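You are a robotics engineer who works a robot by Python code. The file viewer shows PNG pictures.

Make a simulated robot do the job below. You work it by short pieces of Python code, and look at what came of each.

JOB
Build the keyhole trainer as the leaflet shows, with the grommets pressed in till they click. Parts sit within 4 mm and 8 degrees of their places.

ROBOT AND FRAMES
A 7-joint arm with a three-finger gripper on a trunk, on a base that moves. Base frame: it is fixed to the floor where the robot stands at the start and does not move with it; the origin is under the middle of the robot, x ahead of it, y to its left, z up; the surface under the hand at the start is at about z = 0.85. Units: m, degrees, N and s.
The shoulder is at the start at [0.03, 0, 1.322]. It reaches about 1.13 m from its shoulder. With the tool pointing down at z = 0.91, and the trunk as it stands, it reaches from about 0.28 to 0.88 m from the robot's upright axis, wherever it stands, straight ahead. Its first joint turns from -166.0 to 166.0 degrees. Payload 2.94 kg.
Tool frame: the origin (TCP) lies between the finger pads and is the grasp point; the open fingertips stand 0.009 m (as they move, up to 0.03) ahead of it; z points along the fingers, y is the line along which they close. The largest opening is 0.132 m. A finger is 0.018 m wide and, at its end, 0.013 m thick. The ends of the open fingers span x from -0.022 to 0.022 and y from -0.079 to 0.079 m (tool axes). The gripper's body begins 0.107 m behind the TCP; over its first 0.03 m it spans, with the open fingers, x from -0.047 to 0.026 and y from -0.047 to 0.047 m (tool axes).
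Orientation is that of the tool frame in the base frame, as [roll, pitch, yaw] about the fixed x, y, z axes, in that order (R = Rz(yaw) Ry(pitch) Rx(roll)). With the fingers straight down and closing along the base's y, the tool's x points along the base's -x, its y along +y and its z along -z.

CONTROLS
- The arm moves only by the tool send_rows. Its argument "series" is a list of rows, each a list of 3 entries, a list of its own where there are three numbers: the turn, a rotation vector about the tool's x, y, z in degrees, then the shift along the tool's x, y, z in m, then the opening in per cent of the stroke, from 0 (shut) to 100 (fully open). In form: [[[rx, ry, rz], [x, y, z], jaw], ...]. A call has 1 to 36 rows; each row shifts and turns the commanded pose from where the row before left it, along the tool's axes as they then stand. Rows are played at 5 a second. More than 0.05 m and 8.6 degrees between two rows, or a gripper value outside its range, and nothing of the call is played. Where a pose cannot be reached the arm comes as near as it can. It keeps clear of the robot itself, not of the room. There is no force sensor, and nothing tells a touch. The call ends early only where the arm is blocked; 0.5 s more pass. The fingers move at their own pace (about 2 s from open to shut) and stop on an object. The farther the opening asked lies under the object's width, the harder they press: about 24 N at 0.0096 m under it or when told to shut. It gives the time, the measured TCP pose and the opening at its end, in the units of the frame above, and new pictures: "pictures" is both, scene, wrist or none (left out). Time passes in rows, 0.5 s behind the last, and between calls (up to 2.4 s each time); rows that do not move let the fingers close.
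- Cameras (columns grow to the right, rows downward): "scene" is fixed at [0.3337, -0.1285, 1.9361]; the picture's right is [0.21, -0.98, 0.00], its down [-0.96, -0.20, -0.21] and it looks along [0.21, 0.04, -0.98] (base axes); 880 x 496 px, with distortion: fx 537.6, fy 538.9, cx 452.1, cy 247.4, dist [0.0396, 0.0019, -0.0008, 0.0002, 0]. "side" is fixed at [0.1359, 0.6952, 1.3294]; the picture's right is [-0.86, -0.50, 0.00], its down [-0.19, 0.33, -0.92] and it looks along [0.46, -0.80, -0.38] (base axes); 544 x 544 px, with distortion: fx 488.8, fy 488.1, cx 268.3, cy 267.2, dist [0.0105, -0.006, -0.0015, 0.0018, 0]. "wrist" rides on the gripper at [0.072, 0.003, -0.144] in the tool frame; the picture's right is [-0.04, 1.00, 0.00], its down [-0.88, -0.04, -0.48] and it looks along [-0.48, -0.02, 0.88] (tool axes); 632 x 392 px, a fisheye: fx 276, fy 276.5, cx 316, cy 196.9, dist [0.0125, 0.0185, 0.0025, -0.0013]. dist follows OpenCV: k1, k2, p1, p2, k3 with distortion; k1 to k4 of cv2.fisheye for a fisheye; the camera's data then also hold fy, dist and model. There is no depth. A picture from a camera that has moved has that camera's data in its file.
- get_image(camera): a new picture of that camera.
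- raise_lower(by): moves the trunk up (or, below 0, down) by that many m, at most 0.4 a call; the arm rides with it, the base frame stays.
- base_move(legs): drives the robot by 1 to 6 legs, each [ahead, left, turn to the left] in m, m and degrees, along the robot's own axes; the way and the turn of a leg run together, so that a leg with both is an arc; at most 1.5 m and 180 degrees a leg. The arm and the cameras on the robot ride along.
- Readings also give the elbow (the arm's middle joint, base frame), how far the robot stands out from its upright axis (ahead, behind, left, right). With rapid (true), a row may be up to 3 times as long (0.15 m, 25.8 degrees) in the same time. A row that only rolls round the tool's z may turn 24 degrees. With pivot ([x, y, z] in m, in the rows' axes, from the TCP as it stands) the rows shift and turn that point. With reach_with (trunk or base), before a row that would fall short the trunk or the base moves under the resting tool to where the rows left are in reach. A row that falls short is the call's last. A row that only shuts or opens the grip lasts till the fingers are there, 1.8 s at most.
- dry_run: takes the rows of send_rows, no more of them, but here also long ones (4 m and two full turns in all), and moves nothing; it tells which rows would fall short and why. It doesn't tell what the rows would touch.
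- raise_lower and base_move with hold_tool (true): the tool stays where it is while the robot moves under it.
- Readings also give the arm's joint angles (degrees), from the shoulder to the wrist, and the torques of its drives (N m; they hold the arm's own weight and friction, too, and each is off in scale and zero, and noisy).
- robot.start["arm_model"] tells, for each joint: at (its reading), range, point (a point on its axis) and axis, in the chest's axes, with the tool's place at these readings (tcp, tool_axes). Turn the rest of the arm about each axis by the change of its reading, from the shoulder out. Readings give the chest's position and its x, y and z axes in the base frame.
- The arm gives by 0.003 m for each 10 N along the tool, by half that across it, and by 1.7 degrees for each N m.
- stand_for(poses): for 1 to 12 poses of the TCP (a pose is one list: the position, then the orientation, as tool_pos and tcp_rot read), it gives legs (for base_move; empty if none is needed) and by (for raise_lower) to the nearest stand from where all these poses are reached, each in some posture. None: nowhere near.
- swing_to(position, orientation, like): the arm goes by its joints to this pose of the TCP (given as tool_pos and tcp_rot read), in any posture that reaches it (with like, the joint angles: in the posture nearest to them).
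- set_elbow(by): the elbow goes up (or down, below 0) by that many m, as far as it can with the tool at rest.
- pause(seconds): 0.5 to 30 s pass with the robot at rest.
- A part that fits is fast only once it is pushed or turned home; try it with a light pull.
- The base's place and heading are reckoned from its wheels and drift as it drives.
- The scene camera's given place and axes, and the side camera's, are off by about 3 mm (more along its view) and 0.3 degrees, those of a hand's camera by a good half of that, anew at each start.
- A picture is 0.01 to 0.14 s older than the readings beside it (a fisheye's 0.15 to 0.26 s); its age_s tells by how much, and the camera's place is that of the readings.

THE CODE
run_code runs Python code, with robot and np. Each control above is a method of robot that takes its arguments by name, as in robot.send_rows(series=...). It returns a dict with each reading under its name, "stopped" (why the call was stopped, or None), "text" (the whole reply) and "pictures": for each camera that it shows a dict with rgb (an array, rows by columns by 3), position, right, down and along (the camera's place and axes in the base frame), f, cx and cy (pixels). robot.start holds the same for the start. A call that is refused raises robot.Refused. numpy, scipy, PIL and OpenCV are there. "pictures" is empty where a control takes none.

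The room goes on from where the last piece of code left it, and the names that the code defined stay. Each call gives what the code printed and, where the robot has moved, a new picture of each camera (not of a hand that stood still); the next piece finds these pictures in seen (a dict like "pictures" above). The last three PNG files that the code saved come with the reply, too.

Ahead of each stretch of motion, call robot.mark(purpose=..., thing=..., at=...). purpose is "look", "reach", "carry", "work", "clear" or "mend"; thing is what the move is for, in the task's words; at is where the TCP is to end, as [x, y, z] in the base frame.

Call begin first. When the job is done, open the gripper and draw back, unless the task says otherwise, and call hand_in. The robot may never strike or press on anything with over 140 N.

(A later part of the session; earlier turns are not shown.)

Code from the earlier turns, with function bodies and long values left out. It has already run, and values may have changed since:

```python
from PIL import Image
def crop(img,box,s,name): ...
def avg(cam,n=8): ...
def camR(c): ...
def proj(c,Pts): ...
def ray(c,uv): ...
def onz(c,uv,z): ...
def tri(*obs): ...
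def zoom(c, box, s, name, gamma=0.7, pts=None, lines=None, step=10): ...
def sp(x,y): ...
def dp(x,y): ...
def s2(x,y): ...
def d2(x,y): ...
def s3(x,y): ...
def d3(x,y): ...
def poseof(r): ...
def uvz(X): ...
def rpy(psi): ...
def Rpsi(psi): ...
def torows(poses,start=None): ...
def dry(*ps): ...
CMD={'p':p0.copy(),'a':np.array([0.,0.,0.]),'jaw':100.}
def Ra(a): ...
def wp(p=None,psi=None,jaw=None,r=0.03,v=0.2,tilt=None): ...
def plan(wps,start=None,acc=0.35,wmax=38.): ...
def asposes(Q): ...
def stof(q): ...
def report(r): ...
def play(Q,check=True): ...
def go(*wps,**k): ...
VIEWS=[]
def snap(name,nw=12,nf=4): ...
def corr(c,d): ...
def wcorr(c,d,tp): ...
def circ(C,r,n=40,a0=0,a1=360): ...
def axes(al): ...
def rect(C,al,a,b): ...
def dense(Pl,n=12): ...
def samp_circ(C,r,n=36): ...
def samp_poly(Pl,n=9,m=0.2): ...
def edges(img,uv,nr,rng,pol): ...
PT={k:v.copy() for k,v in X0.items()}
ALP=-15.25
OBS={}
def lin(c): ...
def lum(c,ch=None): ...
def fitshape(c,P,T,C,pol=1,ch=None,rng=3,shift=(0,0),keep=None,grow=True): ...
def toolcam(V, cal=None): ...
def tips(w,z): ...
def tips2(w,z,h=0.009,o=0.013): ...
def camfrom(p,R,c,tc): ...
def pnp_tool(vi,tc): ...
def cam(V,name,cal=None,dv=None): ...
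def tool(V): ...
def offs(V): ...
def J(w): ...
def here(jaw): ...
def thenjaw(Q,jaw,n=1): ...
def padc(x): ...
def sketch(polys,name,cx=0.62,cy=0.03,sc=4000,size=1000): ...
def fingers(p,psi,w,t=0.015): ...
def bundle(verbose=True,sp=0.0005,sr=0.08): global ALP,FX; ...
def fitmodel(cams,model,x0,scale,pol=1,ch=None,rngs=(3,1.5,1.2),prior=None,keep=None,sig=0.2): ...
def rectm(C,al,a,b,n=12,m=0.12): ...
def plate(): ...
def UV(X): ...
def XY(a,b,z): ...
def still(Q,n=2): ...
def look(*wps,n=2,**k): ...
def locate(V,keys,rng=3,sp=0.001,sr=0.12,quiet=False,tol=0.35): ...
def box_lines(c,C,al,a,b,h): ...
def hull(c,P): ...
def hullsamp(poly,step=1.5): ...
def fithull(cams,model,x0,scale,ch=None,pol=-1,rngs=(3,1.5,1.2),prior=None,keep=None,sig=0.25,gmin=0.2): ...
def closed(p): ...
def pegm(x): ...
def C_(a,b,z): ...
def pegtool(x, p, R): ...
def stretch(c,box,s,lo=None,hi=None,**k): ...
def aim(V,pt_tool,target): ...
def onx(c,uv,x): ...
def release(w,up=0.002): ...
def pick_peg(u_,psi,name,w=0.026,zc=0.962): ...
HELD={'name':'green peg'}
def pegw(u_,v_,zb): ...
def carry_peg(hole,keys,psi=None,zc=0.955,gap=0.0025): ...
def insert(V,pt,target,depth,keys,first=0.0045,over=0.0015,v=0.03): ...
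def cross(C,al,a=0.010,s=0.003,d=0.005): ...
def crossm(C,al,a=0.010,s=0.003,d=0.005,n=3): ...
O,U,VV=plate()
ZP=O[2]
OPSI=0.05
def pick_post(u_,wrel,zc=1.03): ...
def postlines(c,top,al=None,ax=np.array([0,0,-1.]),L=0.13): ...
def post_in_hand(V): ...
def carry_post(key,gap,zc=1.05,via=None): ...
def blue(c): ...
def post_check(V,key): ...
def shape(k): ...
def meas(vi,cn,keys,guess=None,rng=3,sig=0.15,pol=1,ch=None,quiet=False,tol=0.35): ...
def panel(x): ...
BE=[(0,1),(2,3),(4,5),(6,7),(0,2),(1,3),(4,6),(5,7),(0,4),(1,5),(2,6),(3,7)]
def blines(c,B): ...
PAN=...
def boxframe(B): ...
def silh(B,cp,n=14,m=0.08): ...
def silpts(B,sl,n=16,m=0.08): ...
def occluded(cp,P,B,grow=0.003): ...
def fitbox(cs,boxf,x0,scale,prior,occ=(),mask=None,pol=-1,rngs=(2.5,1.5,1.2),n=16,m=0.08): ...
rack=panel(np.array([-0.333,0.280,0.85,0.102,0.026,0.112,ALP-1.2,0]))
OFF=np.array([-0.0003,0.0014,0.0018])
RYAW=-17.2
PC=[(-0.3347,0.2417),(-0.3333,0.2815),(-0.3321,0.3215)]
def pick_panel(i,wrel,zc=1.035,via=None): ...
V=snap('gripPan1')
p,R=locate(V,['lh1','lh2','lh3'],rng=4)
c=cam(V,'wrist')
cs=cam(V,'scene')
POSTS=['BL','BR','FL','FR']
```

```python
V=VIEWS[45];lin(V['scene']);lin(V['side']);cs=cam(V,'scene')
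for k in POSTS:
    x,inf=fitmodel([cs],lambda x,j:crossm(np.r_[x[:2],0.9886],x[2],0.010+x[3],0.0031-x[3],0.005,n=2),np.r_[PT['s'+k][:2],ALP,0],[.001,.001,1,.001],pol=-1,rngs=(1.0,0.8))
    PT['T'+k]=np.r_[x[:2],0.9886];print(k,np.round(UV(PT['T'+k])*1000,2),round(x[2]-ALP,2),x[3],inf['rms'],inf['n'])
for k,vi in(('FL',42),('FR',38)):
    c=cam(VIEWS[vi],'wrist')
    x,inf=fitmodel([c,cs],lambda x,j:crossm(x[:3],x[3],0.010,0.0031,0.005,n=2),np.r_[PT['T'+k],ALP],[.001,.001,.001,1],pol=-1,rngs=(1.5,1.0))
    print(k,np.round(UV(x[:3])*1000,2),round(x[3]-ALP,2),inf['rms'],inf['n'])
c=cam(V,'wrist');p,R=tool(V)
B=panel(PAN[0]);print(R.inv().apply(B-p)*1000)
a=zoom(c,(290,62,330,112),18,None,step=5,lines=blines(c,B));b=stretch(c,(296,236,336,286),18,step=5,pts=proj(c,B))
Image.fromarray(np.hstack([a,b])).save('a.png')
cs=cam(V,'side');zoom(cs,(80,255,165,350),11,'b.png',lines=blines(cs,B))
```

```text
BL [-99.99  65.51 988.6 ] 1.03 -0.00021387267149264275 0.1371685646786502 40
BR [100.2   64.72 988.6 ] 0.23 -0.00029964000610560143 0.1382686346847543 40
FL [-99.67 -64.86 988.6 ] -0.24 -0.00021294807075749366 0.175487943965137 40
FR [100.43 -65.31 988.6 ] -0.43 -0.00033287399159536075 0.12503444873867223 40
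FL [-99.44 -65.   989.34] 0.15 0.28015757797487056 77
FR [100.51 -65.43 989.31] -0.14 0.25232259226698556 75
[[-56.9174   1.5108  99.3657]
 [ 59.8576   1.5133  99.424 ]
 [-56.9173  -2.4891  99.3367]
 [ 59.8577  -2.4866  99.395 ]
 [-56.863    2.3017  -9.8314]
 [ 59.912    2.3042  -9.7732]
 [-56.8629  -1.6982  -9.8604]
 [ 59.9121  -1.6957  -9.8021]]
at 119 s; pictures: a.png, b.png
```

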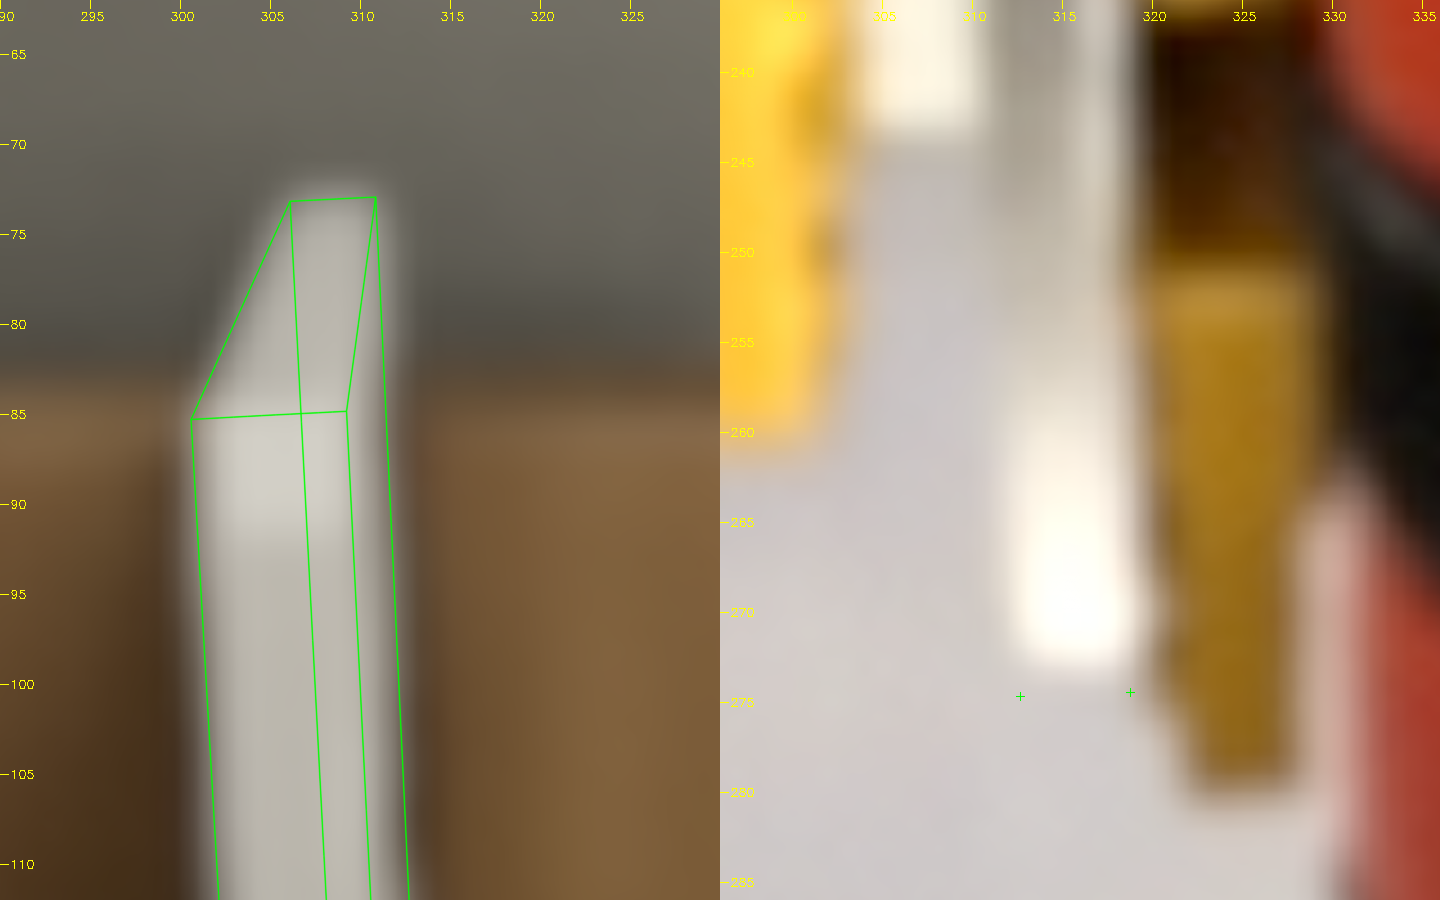

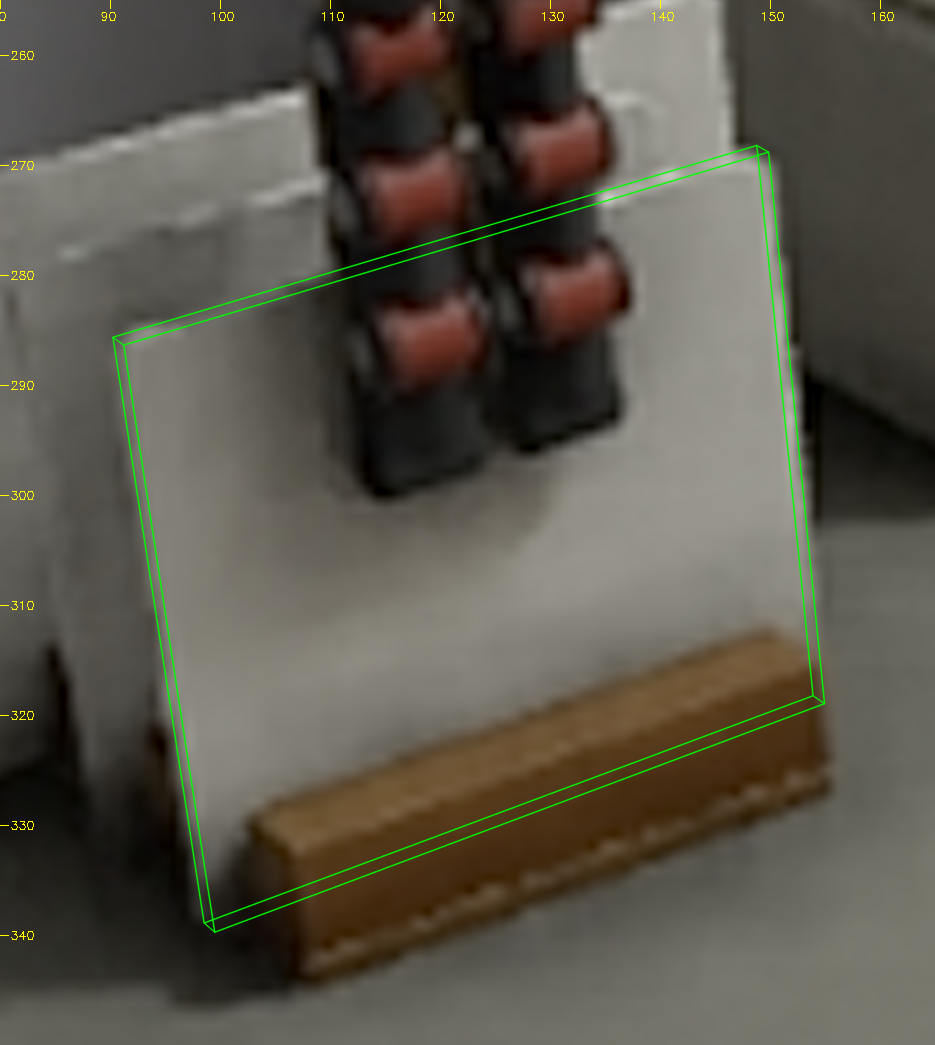

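```python
ZT=0.9893
for k in POSTS: PT['T'+k][2]=ZT
PT['TFL']=XY(-0.0995,-0.0650,ZT);PT['TFR']=XY(0.1005,-0.0654,ZT);PT['TBL']=XY(-0.0999,0.0654,ZT);PT['TBR']=XY(0.1002,0.0647,ZT)
TYAW={'TBL':ALP+0.8,'TBR':ALP+0.2,'TFL':ALP,'TFR':ALP-0.2}
_meas2=meas
def meas(vi,cn,keys,guess=None,rng=3,sig=0.15,pol=1,ch=None,quiet=False,tol=0.35):
    for k in keys:
        if k[0]!='T': _meas2(vi,cn,[k],guess,rng,sig,pol,ch,quiet,tol);continue
        lin(VIEWS[vi][cn]);c=cam(VIEWS[vi],cn)
        try: x,inf=fitmodel([c],lambda x,j:crossm(np.r_[x[:2],ZT],TYAW[k],0.0099,0.0032,0.005,n=2),PT[k][:2],[.001,.001],pol=-1,rngs=(2.5,1.5,1.2))
        except Exception as e: print(k,'fail');continue
        uv=proj(c,np.r_[x,ZT])[0];good=inf['rms']<0.4 and inf['n']>=26
        if not quiet or not good: print(vi,k,np.round(uv-proj(c,PT[k])[0],2),'rms %.2f'%inf['rms'],inf['n'],'' if good else 'BAD')
        if good: OBS[(vi,cn,k)]=(uv,0.25)
def panel_tool(x0,W,zb=0.0994,y0=0.,H=0.1092):
    return np.array([[x0+a*W/2,y0+b*0.002,zb-c_*H] for c_ in(0,1) for b in(-1,1) for a in(-1,1)])
def carry_panel(A,B_,psi,gap=0.003,zc=1.108):
    tgt=(PT[A]+PT[B_])/2;HELD['tgt']=tgt
    tg=tgt-Rpsi(psi).apply(HELD['b'])+[0,0,gap]
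    robot.mark(purpose='carry',thing=HELD['name'],at=[tg[0],tg[1],ZP+HELD['b'][2]])
    p0_=CMD['p'].copy();h=tg-OFF;d=h-p0_;d[2]=0
    r=look(wp(p0_+[0,0,0.03],r=0.01,v=0.06),wp(p0_+[0,0,0.115],r=0.03,v=0.15),wp(np.r_[(p0_+0.25*d)[:2],zc+0.005],psi=CMD['a'][0]+0.2*(psi-CMD['a'][0]),r=0.04),wp([h[0],h[1],zc+0.003],psi=psi-OPSI,r=0.01),wp(h,v=0.03),n=3)
    return snap('hovPanel')
HELD['b']=np.array([0.0016,0,0.0994]);HELD['W']=0.1175
OFF=np.array([-0.0004,0.0016,0.0026]);OPSI=0.1
d=PT['TBR']-PT['TFR'];psi=np.degrees(np.arctan2(d[1],d[0]));print(psi)
V=carry_panel('TBR','TFR',psi)
p,R=locate(V,['q0','q1','q2','q3','t1','t2','pad2','TBL','TFL'],rng=4);c=cam(V,'wrist');cs=cam(V,'side')
B=p+R.apply(panel_tool(HELD['b'][0],HELD['W']))
zoom(c,(270,40,350,150),10,'a.png',lines=blines(c,B)+[proj(c,cross(PT['TFR'],ALP))])
zoom(cs,(330,170,420,270),11,'b.png',lines=blines(cs,B)+[proj(cs,cross(PT[k],ALP)) for k in('TFR','TBR')])
```

```text
-15.388067226402343
t 124.2 pos [ 0.4331 -0.2312  1.092 ] err mm [-1.4  0.6  2.9] roterr [ 0.15  0.17 -0.11] w 0.0041 stop None
   q [29.8, 4.4, 37.4, 104.4, 0.0, 33.7, -14.2] tau [-1.47, -20.93, -15.82, -9.83, 0.34, 0.35, 0.2] chest [0.0045, -0.0018, 1.3205]
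46 wrist q0 [373.32 222.96] d [ 0.33 -1.25] grow -0.05 rms 0.21 n 0.64 BAD
46 wrist q1 [344.53 225.9 ] d [-0.9   0.38] grow -1.84 rms 0.57 n 0.75 BAD
46 wrist q2 [313.77 224.84] d [-3.65 -1.83] grow -0.16 rms 0.66 n 0.64 BAD
46 wrist q3 [288.53 228.93] d [-0.98  1.26] grow 0.44 rms 0.37 n 0.39 BAD
46 wrist t1 [457.89 269.45] d [ 0.26 -0.74] grow 0.02 rms 0.11 n 1.00 
46 wrist t2 [433.18 272.32] d [ 0.31 -0.92] grow 0.12 rms 0.06 n 1.00 
46 wrist pad2 [422.67 113.59] d [ 0.57 -1.06] grow -0.07 rms 0.12 n 1.00 
46 TBL [ 0.42 -1.28] rms 0.36 35 
46 TFL [ 0.22 -1.  ] rms 0.37 28 
vis-read [ 0.95 -0.87  0.64] [-0.03 -0.03  0.03] vis-cmd [-0.4  -0.29  3.54] [ 0.12  0.14 -0.08] res [ 0.04 -0.09  0.    0.05 -0.2   0.09 -0.05  0.16  0.08 -0.07]
at 124 s; pictures: scene, wrist, side, a.png, b.png
```

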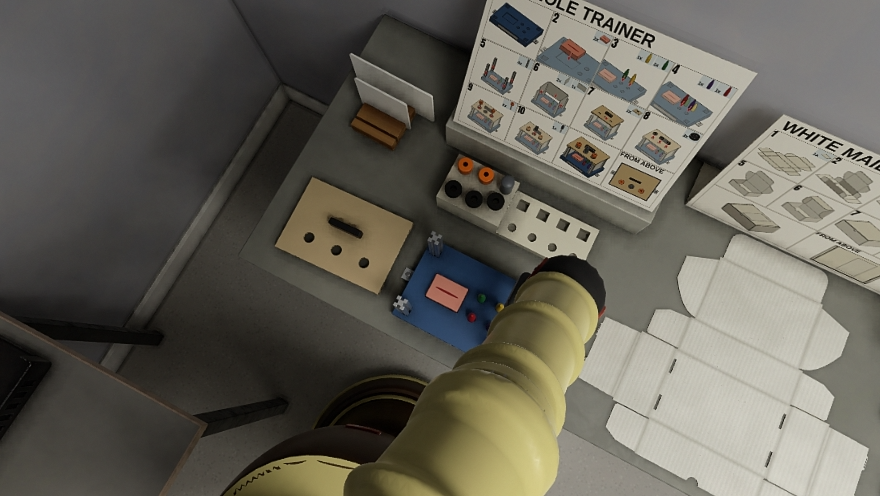

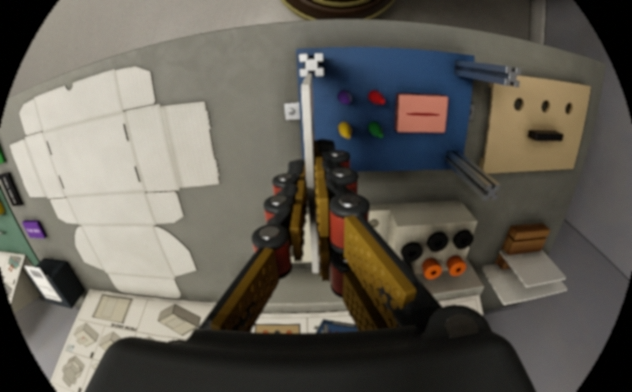

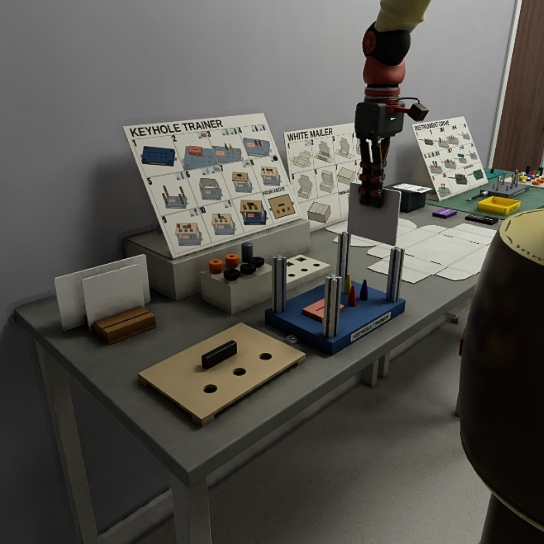

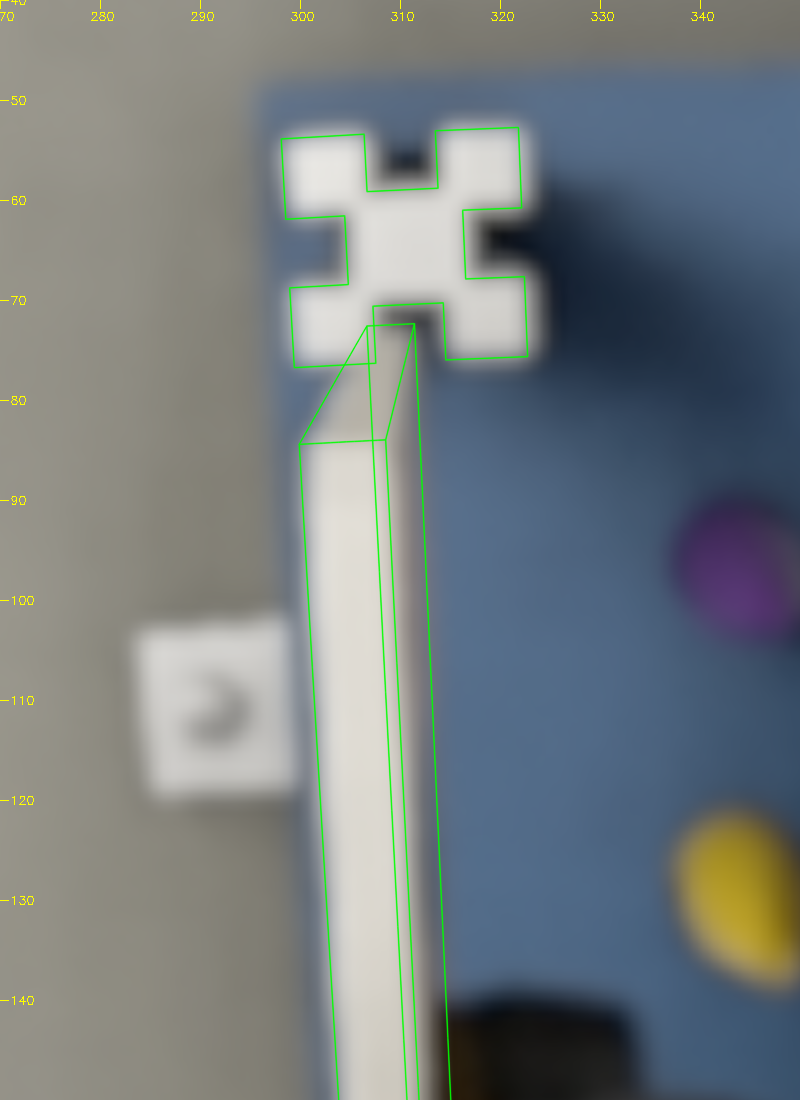

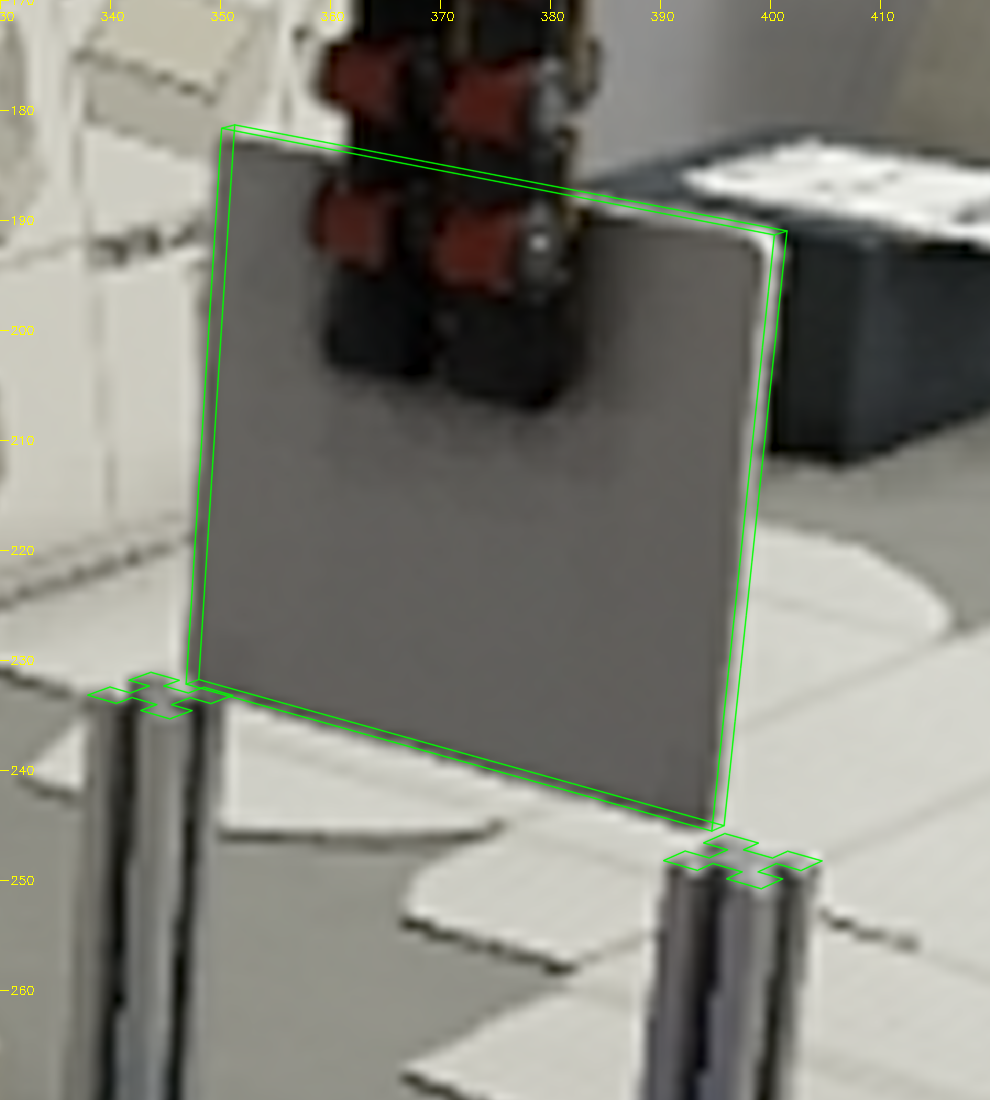

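```python
def panel_check(V):
    p,R=tool(V);c=cam(V,'wrist');c['lin']=lin(V['wrist']);img=lum(c,[1,0,0]);x0=HELD['b'][0];W=HELD['W'];zb=HELD['b'][2];zt=zb-0.1092
    def eo(Pt,Nt,pol,rng=2):
        P=p+R.apply(Pt);N=R.apply(Nt);uv=proj(c,P);d=proj(c,P+N*0.001)-uv;k=np.linalg.norm(d,axis=1);s,g,ok=edges(img,uv,d/k[:,None],rng,pol)
        return np.round(np.where(ok,s/k,np.nan),2)
    print('top -y edge',eo([[x,-0.002,zt] for x in np.r_[np.linspace(x0+W/2-0.006,0.025,5),-0.04,-0.05]],[0,1,0],1))
    print('top +y edge',eo([[x,0.002,zt] for x in np.r_[np.linspace(x0+W/2-0.006,0.025,5),-0.04,-0.05]],[0,1,0],-1))
    print('near end -y edge',eo([[x0+W/2,-0.002,z] for z in np.linspace(zt+0.01,zb-0.02,5)],[0,1,0],1))
    print('near end +y edge',eo([[x0+W/2,0.002,z] for z in np.linspace(zt+0.01,zb-0.02,5)],[0,1,0],-1))
    print('near bottom x',eo([[x0+W/2,y,zb-0.002] for y in(-0.0005,0.0005,0.001)],[1,0,0],-1))
def panel_aim(V,near,far):
    p,R=tool(V);out=[]
    for s_,k,k2 in((1,near,far),(-1,far,near)):
        e=p+R.apply(HELD['b']+[s_*HELD['W']/2,0,0]);d=PT[k2]-PT[k];d/=np.linalg.norm(d)
        out.append(PT[k]+d*(np.linalg.norm(PT[k2]-PT[k])-HELD['W'])/2-e)
    ey=R.apply([0,1,0]);yaw=np.degrees((out[0]-out[1])@ey/HELD['W'])*np.sign(np.cross(R.apply([1,0,0]),ey)[2])
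    print('near uvz',np.round([out[0]@U*1e3,out[0]@VV*1e3,out[0][2]*1e3],2),'far',np.round([out[1]@U*1e3,out[1]@VV*1e3,out[1][2]*1e3],2),'yaw needed',round(yaw,2))
    return (out[0]+out[1])/2,yaw
K=['t1','t2','pad2','TBL','TFL','TFR']
locate(V,K,rng=3);panel_check(V);panel_aim(V,'TFR','TBR')
```

```text
46 wrist t1 [457.89 269.45] d [-0.04  0.1 ] grow 0.02 rms 0.11 n 1.00 
46 wrist t2 [433.18 272.31] d [-0.   -0.06] grow 0.13 rms 0.06 n 1.00 
46 wrist pad2 [422.67 113.59] d [ 0.19 -0.09] grow -0.06 rms 0.11 n 1.00 
46 TBL [ 0.03 -0.15] rms 0.35 35 
46 TFL [-0.08  0.08] rms 0.36 28 
46 TFR [ 0.35 -0.21] rms 0.30 40 
vis-read [ 1.07 -1.12  0.8 ] [-0.02 -0.    0.07] vis-cmd [-0.29 -0.54  3.7 ] [ 0.13  0.16 -0.04] res [ 0.03 -0.1  -0.    0.05 -0.12  0.09 -0.01  0.1   0.12 -0.06 -0.07  0.06]
top -y edge [0.28 0.38 0.34 0.2  0.15  nan 0.06]
top +y edge [ 0.09  0.05 -0.05  0.05 -0.1  -0.25 -0.06]
near end -y edge [ 0.55  0.4   0.32 -0.91   nan]
near end +y edge [ 0.3   0.06  0.06 -0.07 -0.38]
near bottom x [-0.68 -0.6  -0.6 ]
near uvz [-1.73 -0.34 -4.3 ] far [-2.03 -0.34 -3.9 ] yaw needed 0.14
at 124 s; pictures: none, as the robot has not moved
```

```python
HELD['b'][1]=0.0001
e,yw=panel_aim(V,'TFR','TBR');p0_=CMD['p'].copy()
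robot.mark(purpose='carry',thing='side panel',at=(p0_+e+OFF-[0,0,ZT-ZP]).tolist())
look(wp(p0_+e+[0,0,0.0025],psi=CMD['a'][0]+yw,v=0.02,r=0.001),wp(p0_+e-[0,0,0.004],v=0.015),n=1)
V=snap('panel start');p,R=locate(V,K,rng=3,quiet=True);panel_aim(V,'TFR','TBR');c=cam(V,'wrist');cs=cam(V,'side')
B=p+R.apply(panel_tool(HELD['b'][0],HELD['W']))
zoom(c,(285,45,335,100),14,'a.png',lines=blines(c,B)+[proj(c,cross(PT['TFR'],ALP))])
zoom(cs,(330,170,420,270),9,'b.png',lines=blines(cs,B))
```

```text
near uvz [-1.63 -0.34 -4.3 ] far [-1.93 -0.34 -3.9 ] yaw needed 0.14
t 125.2 pos [ 0.4347 -0.2288  1.0836] err mm [0.1 1.2 2.6] roterr [ 0.15  0.17 -0.26] w 0.0041 stop None
   q [29.6, 5.1, 37.9, 104.2, 0.0, 32.8, -14.1] tau [-0.95, -21.22, -15.64, -9.37, 0.26, 0.35, 0.22] chest [0.0046, -0.0019, 1.3205]
47 TBL [-0.49 -0.5 ] rms 0.41 36 BAD
47 TFL [-1.02  0.25] rms 0.41 27 BAD
vis-read [-0.46 -0.53  1.16] [ 0.06 -0.03  0.09] vis-cmd [-0.37  0.65  3.76] [ 0.21  0.13 -0.16] res [-0.06  0.01  0.1  -0.01  0.14  0.05 -0.17 -0.03]
near uvz [1.39 0.37 3.75] far [1.15 0.38 4.13] yaw needed 0.12
at 125 s; pictures: scene, wrist, side, a.png, b.png
```

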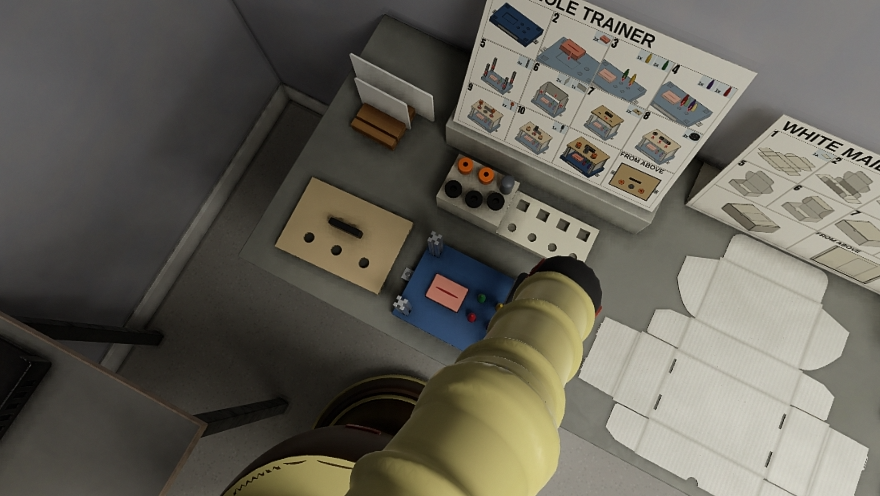

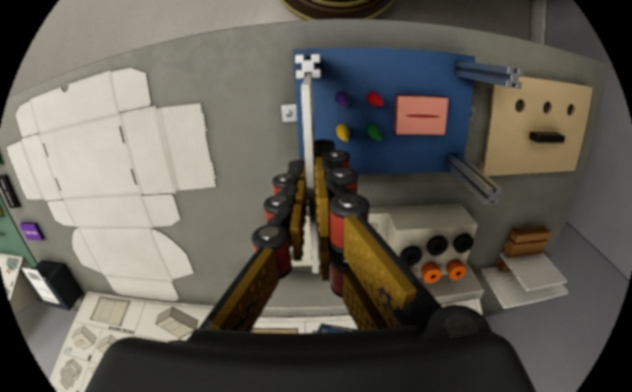

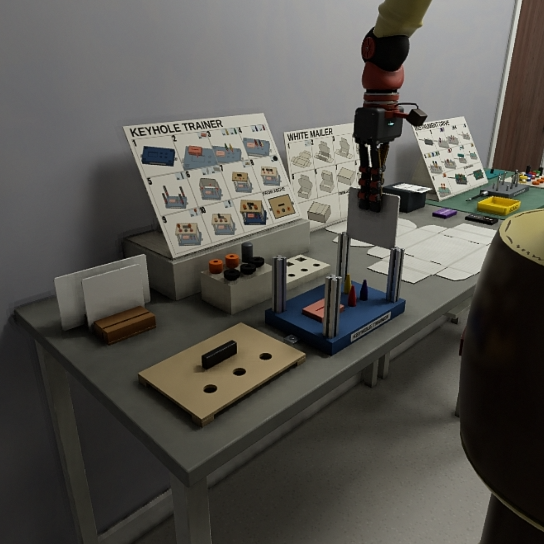

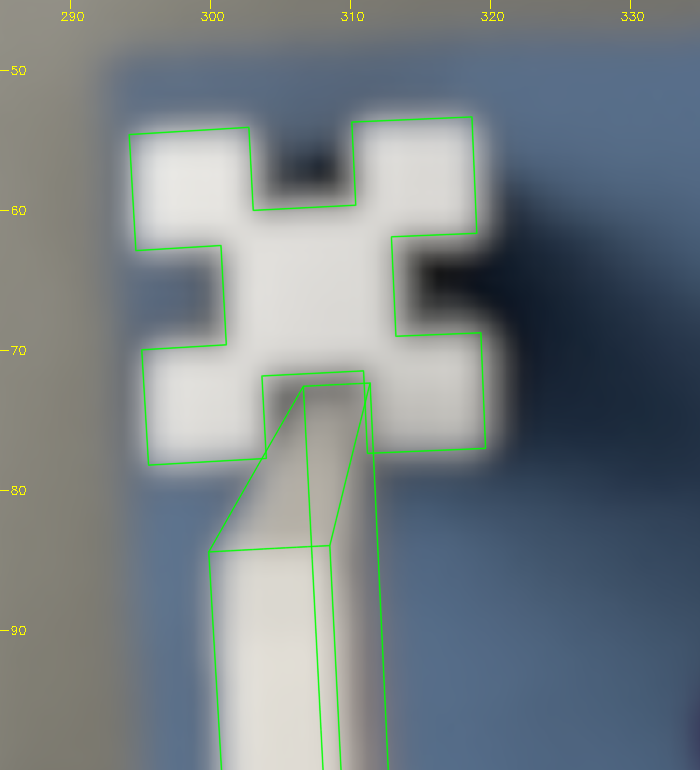

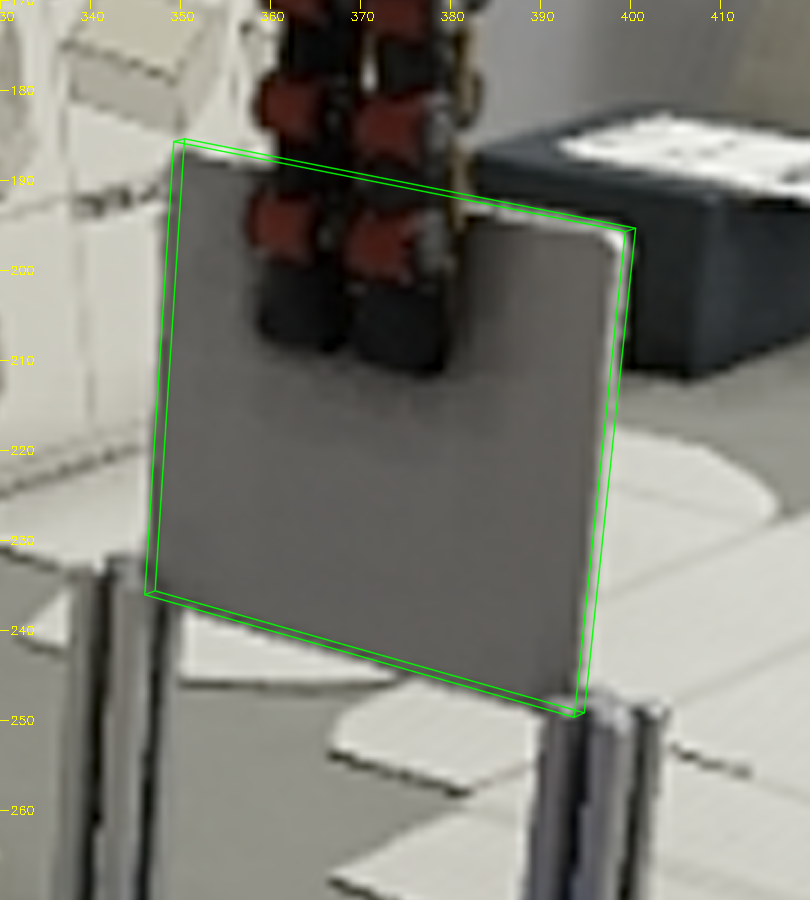

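```python
e,yw=panel_aim(V,'TFR','TBR');p0_=CMD['p'].copy();d=np.r_[e[:2]*0.8,0]
# the hand leans 0.2 deg; allow for that so the panel's top also ends centred
robot.mark(purpose='work',thing='side panel',at=(p0_+e+OFF-[0,0,ZT-ZP]).tolist())
zend=e[2]-(ZT-ZP)-0.001
look(wp(p0_+d+[0,0,-0.006],psi=CMD['a'][0]+yw,v=0.03,r=0.003),wp(p0_+d+[0,0,zend+0.01],v=0.08,r=0.003),wp(p0_+d+[0,0,zend],v=0.025),n=1)
V=snap('panel in');p,R=locate(V,['t1','t2','pad2','TFR','TBL','TFL'],rng=3,quiet=True);panel_aim(V,'TFR','TBR');c=cam(V,'wrist');cs=cam(V,'side')
B=p+R.apply(panel_tool(HELD['b'][0],HELD['W']))
zoom(c,(260,20,360,130),8,'a.png',lines=blines(c,B)+[proj(c,cross(PT['TFR'],ALP))])
zoom(cs,(325,210,420,315),9,'b.png',lines=blines(cs,B))
```

```text
near uvz [1.39 0.37 3.75] far [1.15 0.38 4.13] yaw needed 0.12
t 127.2 pos [ 0.4348 -0.2301  0.9767] err mm [0.2 0.9 6. ] roterr [0.05 0.19 0.12] w 0.0041 stop None
   q [29.7, 15.5, 43.7, 99.3, -0.1, 21.5, -14.4] tau [-1.57, -19.15, -12.24, -6.81, 0.3, -0.08, 0.37] chest [0.0043, -0.001, 1.3211]
48 wrist t1 [484.81 328.07] d [-0.82  0.61] grow 2.16 rms 0.61 n 0.50 BAD
48 wrist t2 [451.25 336.08] d [-5.62  2.82] grow -3.03 rms 0.46 n 0.69 BAD
48 TFR [1.51 0.22] rms 0.46 40 BAD
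48 TFL [-0.66  0.37] rms 0.44 29 BAD
vis-read [-0.24 -0.18  0.23] [ 0.02  0.01 -0.01] vis-cmd [-0.07  0.76  6.22] [0.08 0.21 0.11] res [ 0.01 -0.07 -0.01  0.06]
near uvz [ -0.12  -0.12 111.54] far [  0.45  -0.12 111.99] yaw needed -0.28
at 127 s; pictures: scene, wrist, side, a.png, b.png
```

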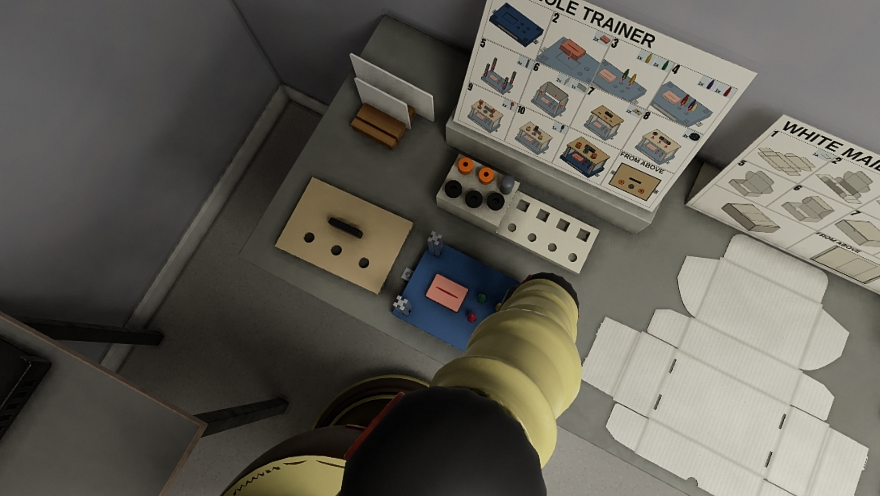

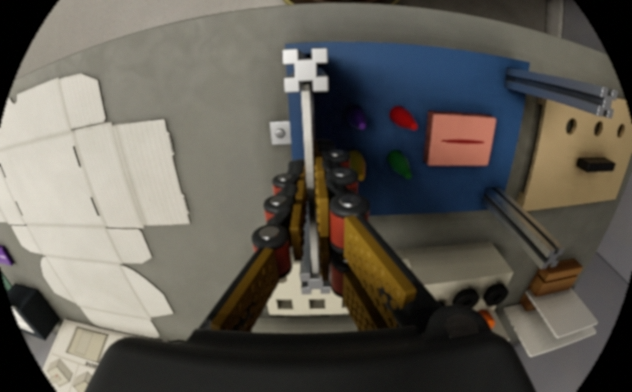

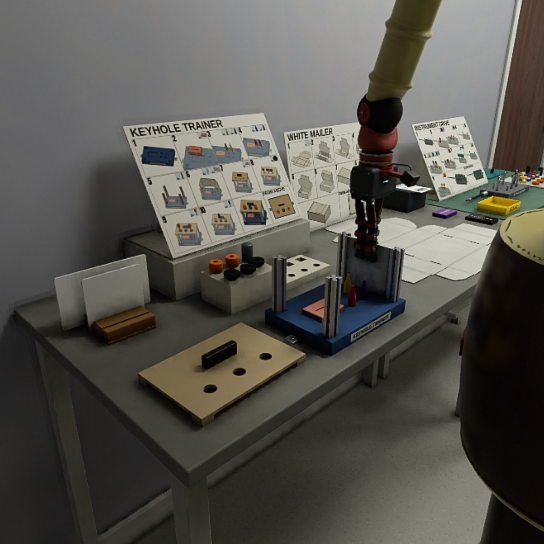

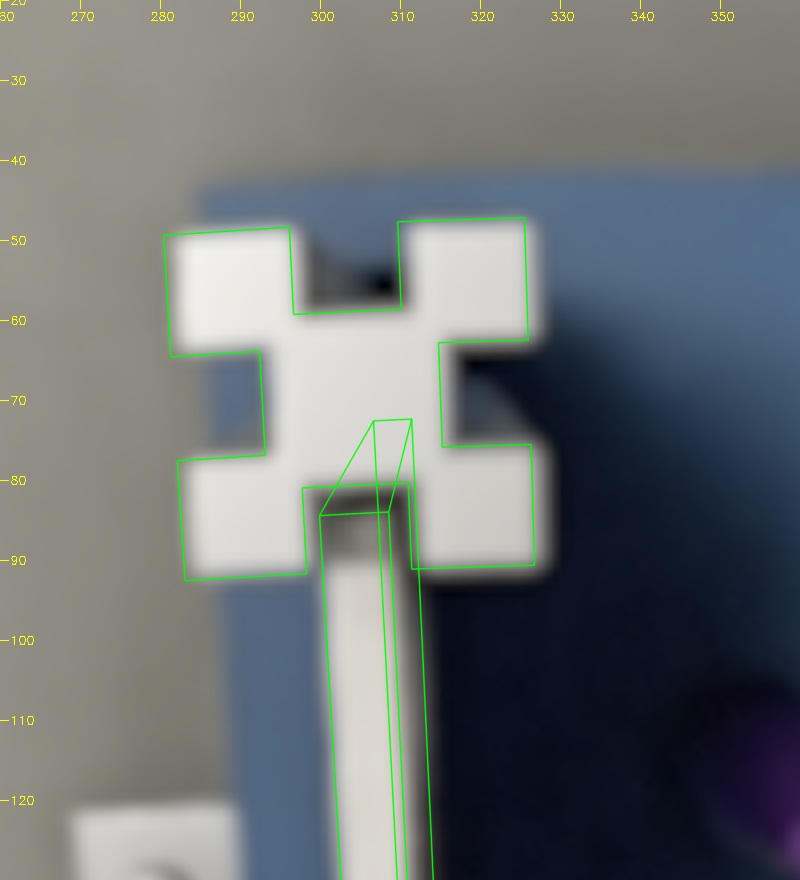

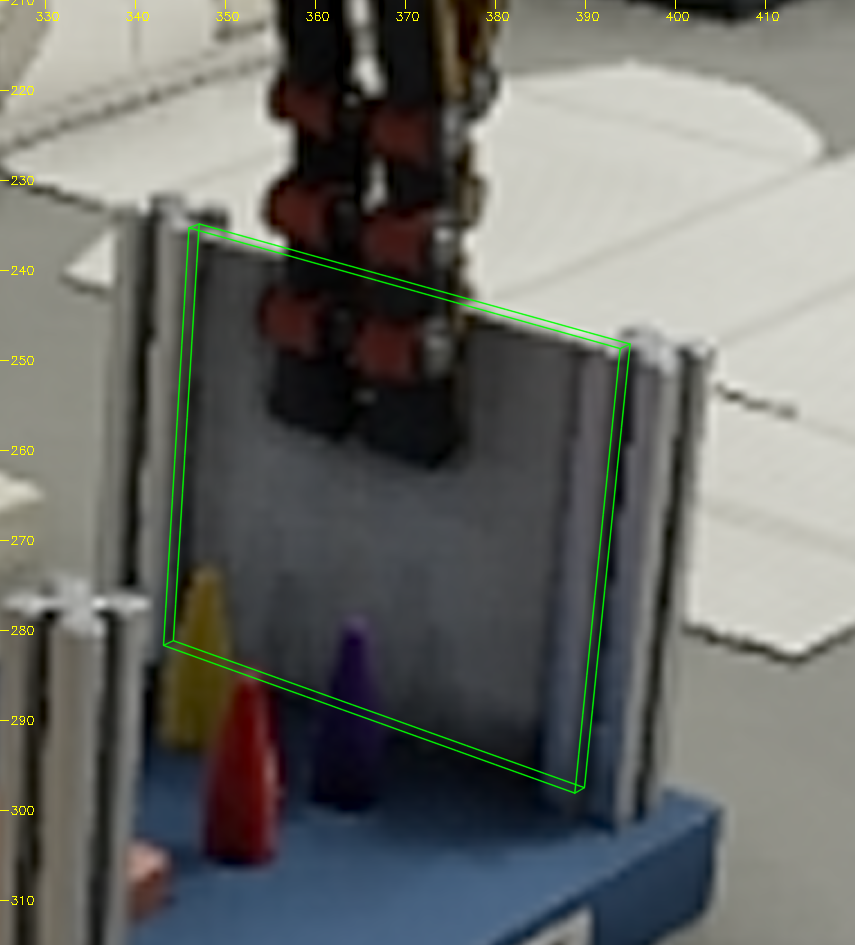

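```python
OFF=np.array([0.0,0.0024,0.002]);OPSI=0.2
r=pick_panel(1,0.018)
V=snap('gripPan2');p,R=locate(V,['lh1','lh2','lh3'],rng=4,quiet=True);print(UV(p)*1000)
c=cam(V,'wrist');PAN[1][3]=0.1175
B=panel(PAN[1]);print(R.inv().apply(B-p)*1000)
HELD['b']=np.array([R.inv().apply(B.mean(0)-p)[0],0.0001,p[2]-0.8546]);HELD['W']=0.1175;print(HELD['b'])
panel_check(V)
zoom(c,(290,62,330,112),14,'a.png',step=5,lines=blines(c,B))
cs=cam(V,'side');zoom(cs,(325,210,420,315),8,'b.png',lines=[proj(cs,cross(PT[k],ALP)) for k in('TFR','TBR')])
```

```text
t 128.3 pos [ 0.4346 -0.2295  0.9755] err mm [-0.   1.5  2.8] roterr [0.05 0.19 0.12] w 0.0181 stop None
   q [29.7, 15.4, 43.9, 99.5, -0.1, 21.2, -14.4] tau [-0.91, -22.59, -14.68, -7.51, 0.37, 0.34, 0.24] chest [0.0048, -0.0016, 1.3199]
t 134.8 pos [0.8196 0.1135 0.9566] err mm [-0.5  3.2  3.6] roterr [-0.13 -0.07  0.  ] w 0.004 stop None
   q [-8.1, 61.7, 17.6, 44.8, 0.0, 55.5, -64.6] tau [-1.17, -40.47, -21.77, -13.1, 0.18, 0.22, 0.3] chest [0.0085, 0.0017, 1.3208]
vis-read [ 1.21 -0.57 -0.27] [-0.   -0.05  0.04] vis-cmd [0.68 2.67 3.33] [-0.13 -0.11  0.04] res [ 0.05  0.05 -0.14  0.02  0.05 -0.08]
[-333.7447  282.0863  956.3334]
[[-58.3349   2.3841 100.2518]
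 [ 59.1649   2.3778 100.4347]
 [-58.3351  -1.6159 100.2324]
 [ 59.1647  -1.6222 100.4153]
 [-58.1649   2.9133  -8.9468]
 [ 59.335    2.907   -8.7639]
 [-58.1651  -1.0866  -8.9662]
 [ 59.3348  -1.0929  -8.7833]]
[0.0005 0.0001 0.1017]
top -y edge [0.33 0.34 0.3  0.35 0.31 0.   0.13]
top +y edge [0.48 0.82 0.74 0.6  0.41 0.63 0.45]
near end -y edge [ 0.05 -0.06 -0.13 -0.07 -0.39]
near end +y edge [ 0.4   0.46  0.26  0.   -0.23]
near bottom x [0.78 0.78 0.78]
at 135 s; pictures: scene, wrist, side, a.png, b.png
```

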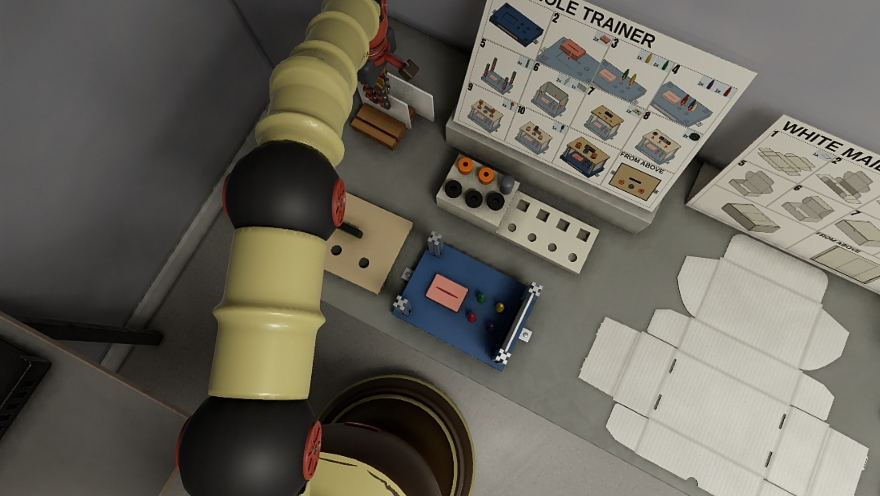

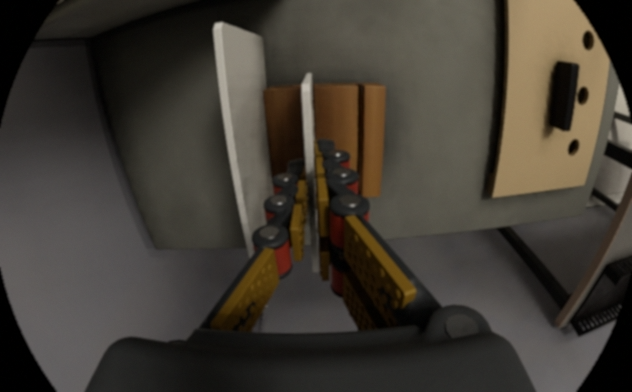

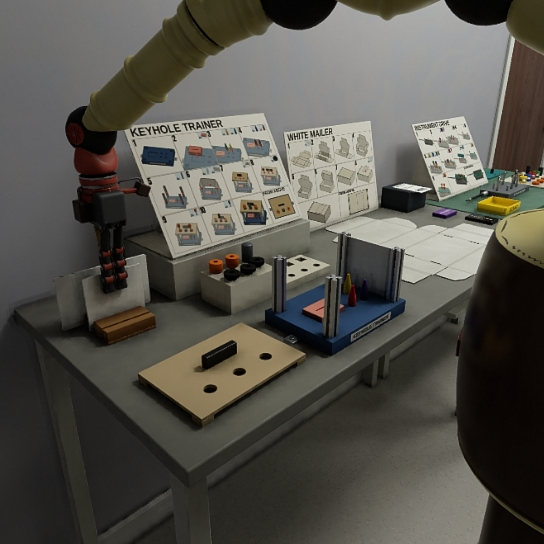

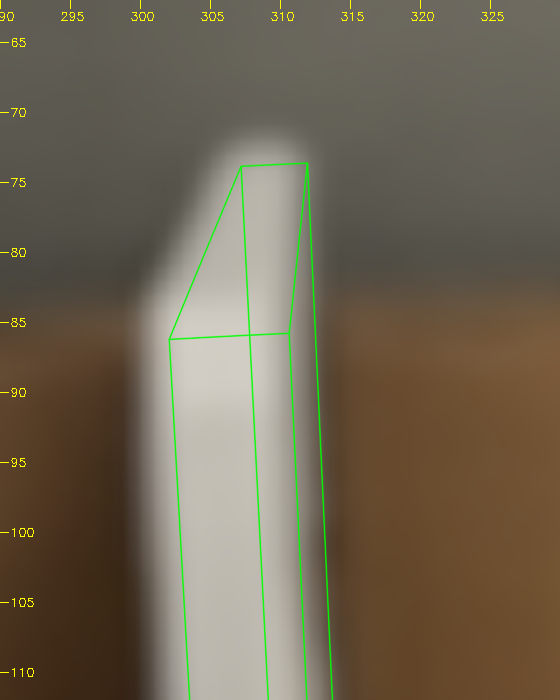

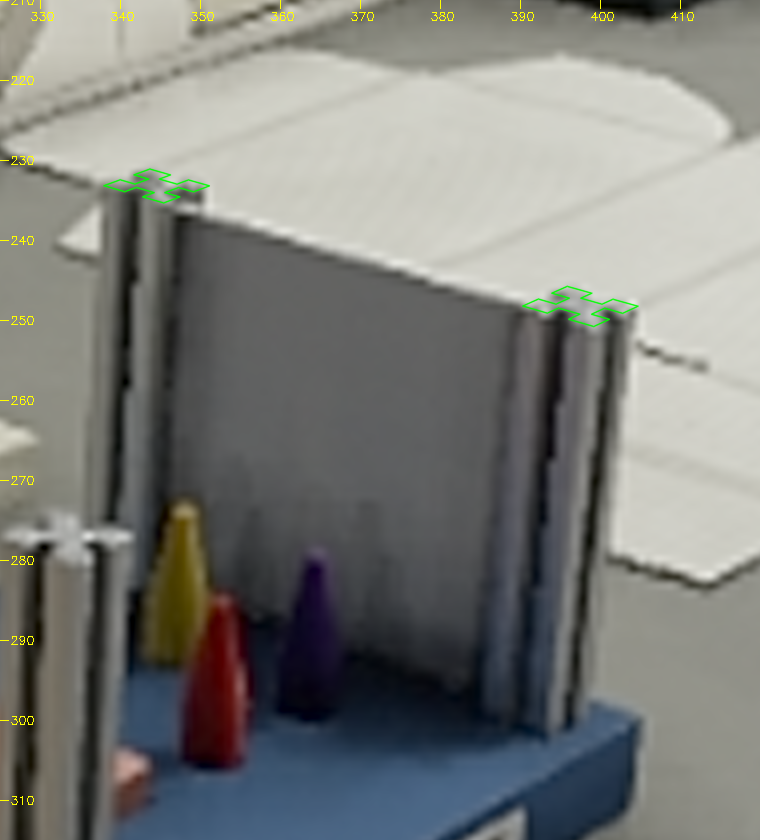

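```python
HELD['b'][0]=0.0019
def carry_panel(A,B_,psi,gap=0.003,zc=1.11):
    tgt=(PT[A]+PT[B_])/2;HELD['tgt']=tgt
    tg=tgt-Rpsi(psi).apply(HELD['b'])+[0,0,gap]
    robot.mark(purpose='carry',thing=HELD['name'],at=[tg[0],tg[1],ZP+HELD['b'][2]])
    p0_=CMD['p'].copy();h=tg-OFF;d=h-p0_;d[2]=0
    r=look(wp(p0_+[0,0,0.03],r=0.01,v=0.06),wp(p0_+[0,0,0.115],r=0.03,v=0.15),wp(np.r_[(p0_+0.25*d)[:2],zc+0.005],psi=CMD['a'][0]+0.2*(psi-CMD['a'][0]),r=0.04),wp([h[0],h[1],zc+0.003],psi=psi-OPSI,r=0.012),wp(h,v=0.02),n=4,acc=0.25)
    return snap('hovPanel')
OFF=np.array([-0.0004,0.0016,0.0030]);OPSI=0.0
d=PT['TBL']-PT['TFL'];psi=np.degrees(np.arctan2(d[1],d[0]));print(psi)
V=carry_panel('TBL','TFL',psi)
K=['q0','q1','q2','q3','lh1','lh2','lh3','pad2','TFL']
p,R=locate(V,K,rng=4);c=cam(V,'wrist');cs=cam(V,'side')
panel_check(V);panel_aim(V,'TFL','TBL')
B=p+R.apply(panel_tool(HELD['b'][0],HELD['W'],zb=HELD['b'][2],H=0.110))
zoom(c,(285,45,335,100),14,'a.png',lines=blines(c,B)+[proj(c,cross(PT['TFL'],ALP))])
zoom(cs,(265,180,355,290),9,'b.png',lines=blines(cs,B)+[proj(cs,cross(PT[k],ALP)) for k in('TFL','TBL')])
```

```text
-15.344433017930495
t 140.7 pos [ 0.4879 -0.0363  1.0928] err mm [-0.9  3.1  1.8] roterr [0.03 0.1  0.34] w 0.004 stop None
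   q [4.8, 3.2, 38.3, 104.9, 0.2, 33.5, 10.0] tau [-1.47, -19.89, -15.82, -10.17, 0.14, 0.27, 0.22] chest [0.0043, 0.0006, 1.3197]
50 wrist q0 [247.99 226.14] d [ 0.02 -1.21] grow 0.08 rms 0.16 n 1.00 
50 wrist q1 [222.6  226.68] d [ 0.23 -0.86] grow 0.11 rms 0.16 n 1.00 
50 wrist q2 [198.49 226.6 ] d [ 0.18 -0.98] grow 0.11 rms 0.13 n 1.00 
50 wrist q3 [176.17 226.69] d [ 0.18 -0.86] grow -0.00 rms 0.09 n 1.00 
50 wrist lh1 [478.46  97.61] d [-0.24 -0.68] grow 0.01 rms 0.07 n 1.00 
50 wrist lh2 [441.76  96.15] d [-0.11 -0.65] grow 0.06 rms 0.07 n 1.00 
50 wrist lh3 [400.53  95.75] d [-0.06 -0.62] grow 0.04 rms 0.14 n 1.00 
50 wrist pad2 [267.96 116.26] d [ 0.56 -0.79] grow -0.22 rms 0.15 n 1.00 
50 TFL [ 1.59 -0.7 ] rms 0.27 40 
vis-read [ 0.05 -1.22  1.24] [ 0.12 -0.18  0.08] vis-cmd [-0.83  1.83  3.01] [ 0.15 -0.08  0.42] res [ 0.2   0.2  -0.02 -0.11  0.01  0.05 -0.04 -0.04 -0.06  0.11 -0.    0.03  0.14 -0.07 -0.05 -0.13 -0.46 -0.09]
top -y edge [ 0.1   0.1   0.05 -0.05  0.   -0.25 -0.13]
top +y edge [-0.19 -0.24 -0.1  -0.25 -0.25 -0.31  0.32]
near end -y edge [0.45 0.63 0.19  nan  nan]
near end +y edge [ 0.35  0.11  0.19 -0.07 -0.47]
near bottom x [-0.95 -0.95 -1.03]
near uvz [-0.05  0.41 -2.97] far [ 0.82  0.41 -3.05] yaw needed -0.42
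at 141 s; pictures: scene, wrist, side, a.png, b.png
```

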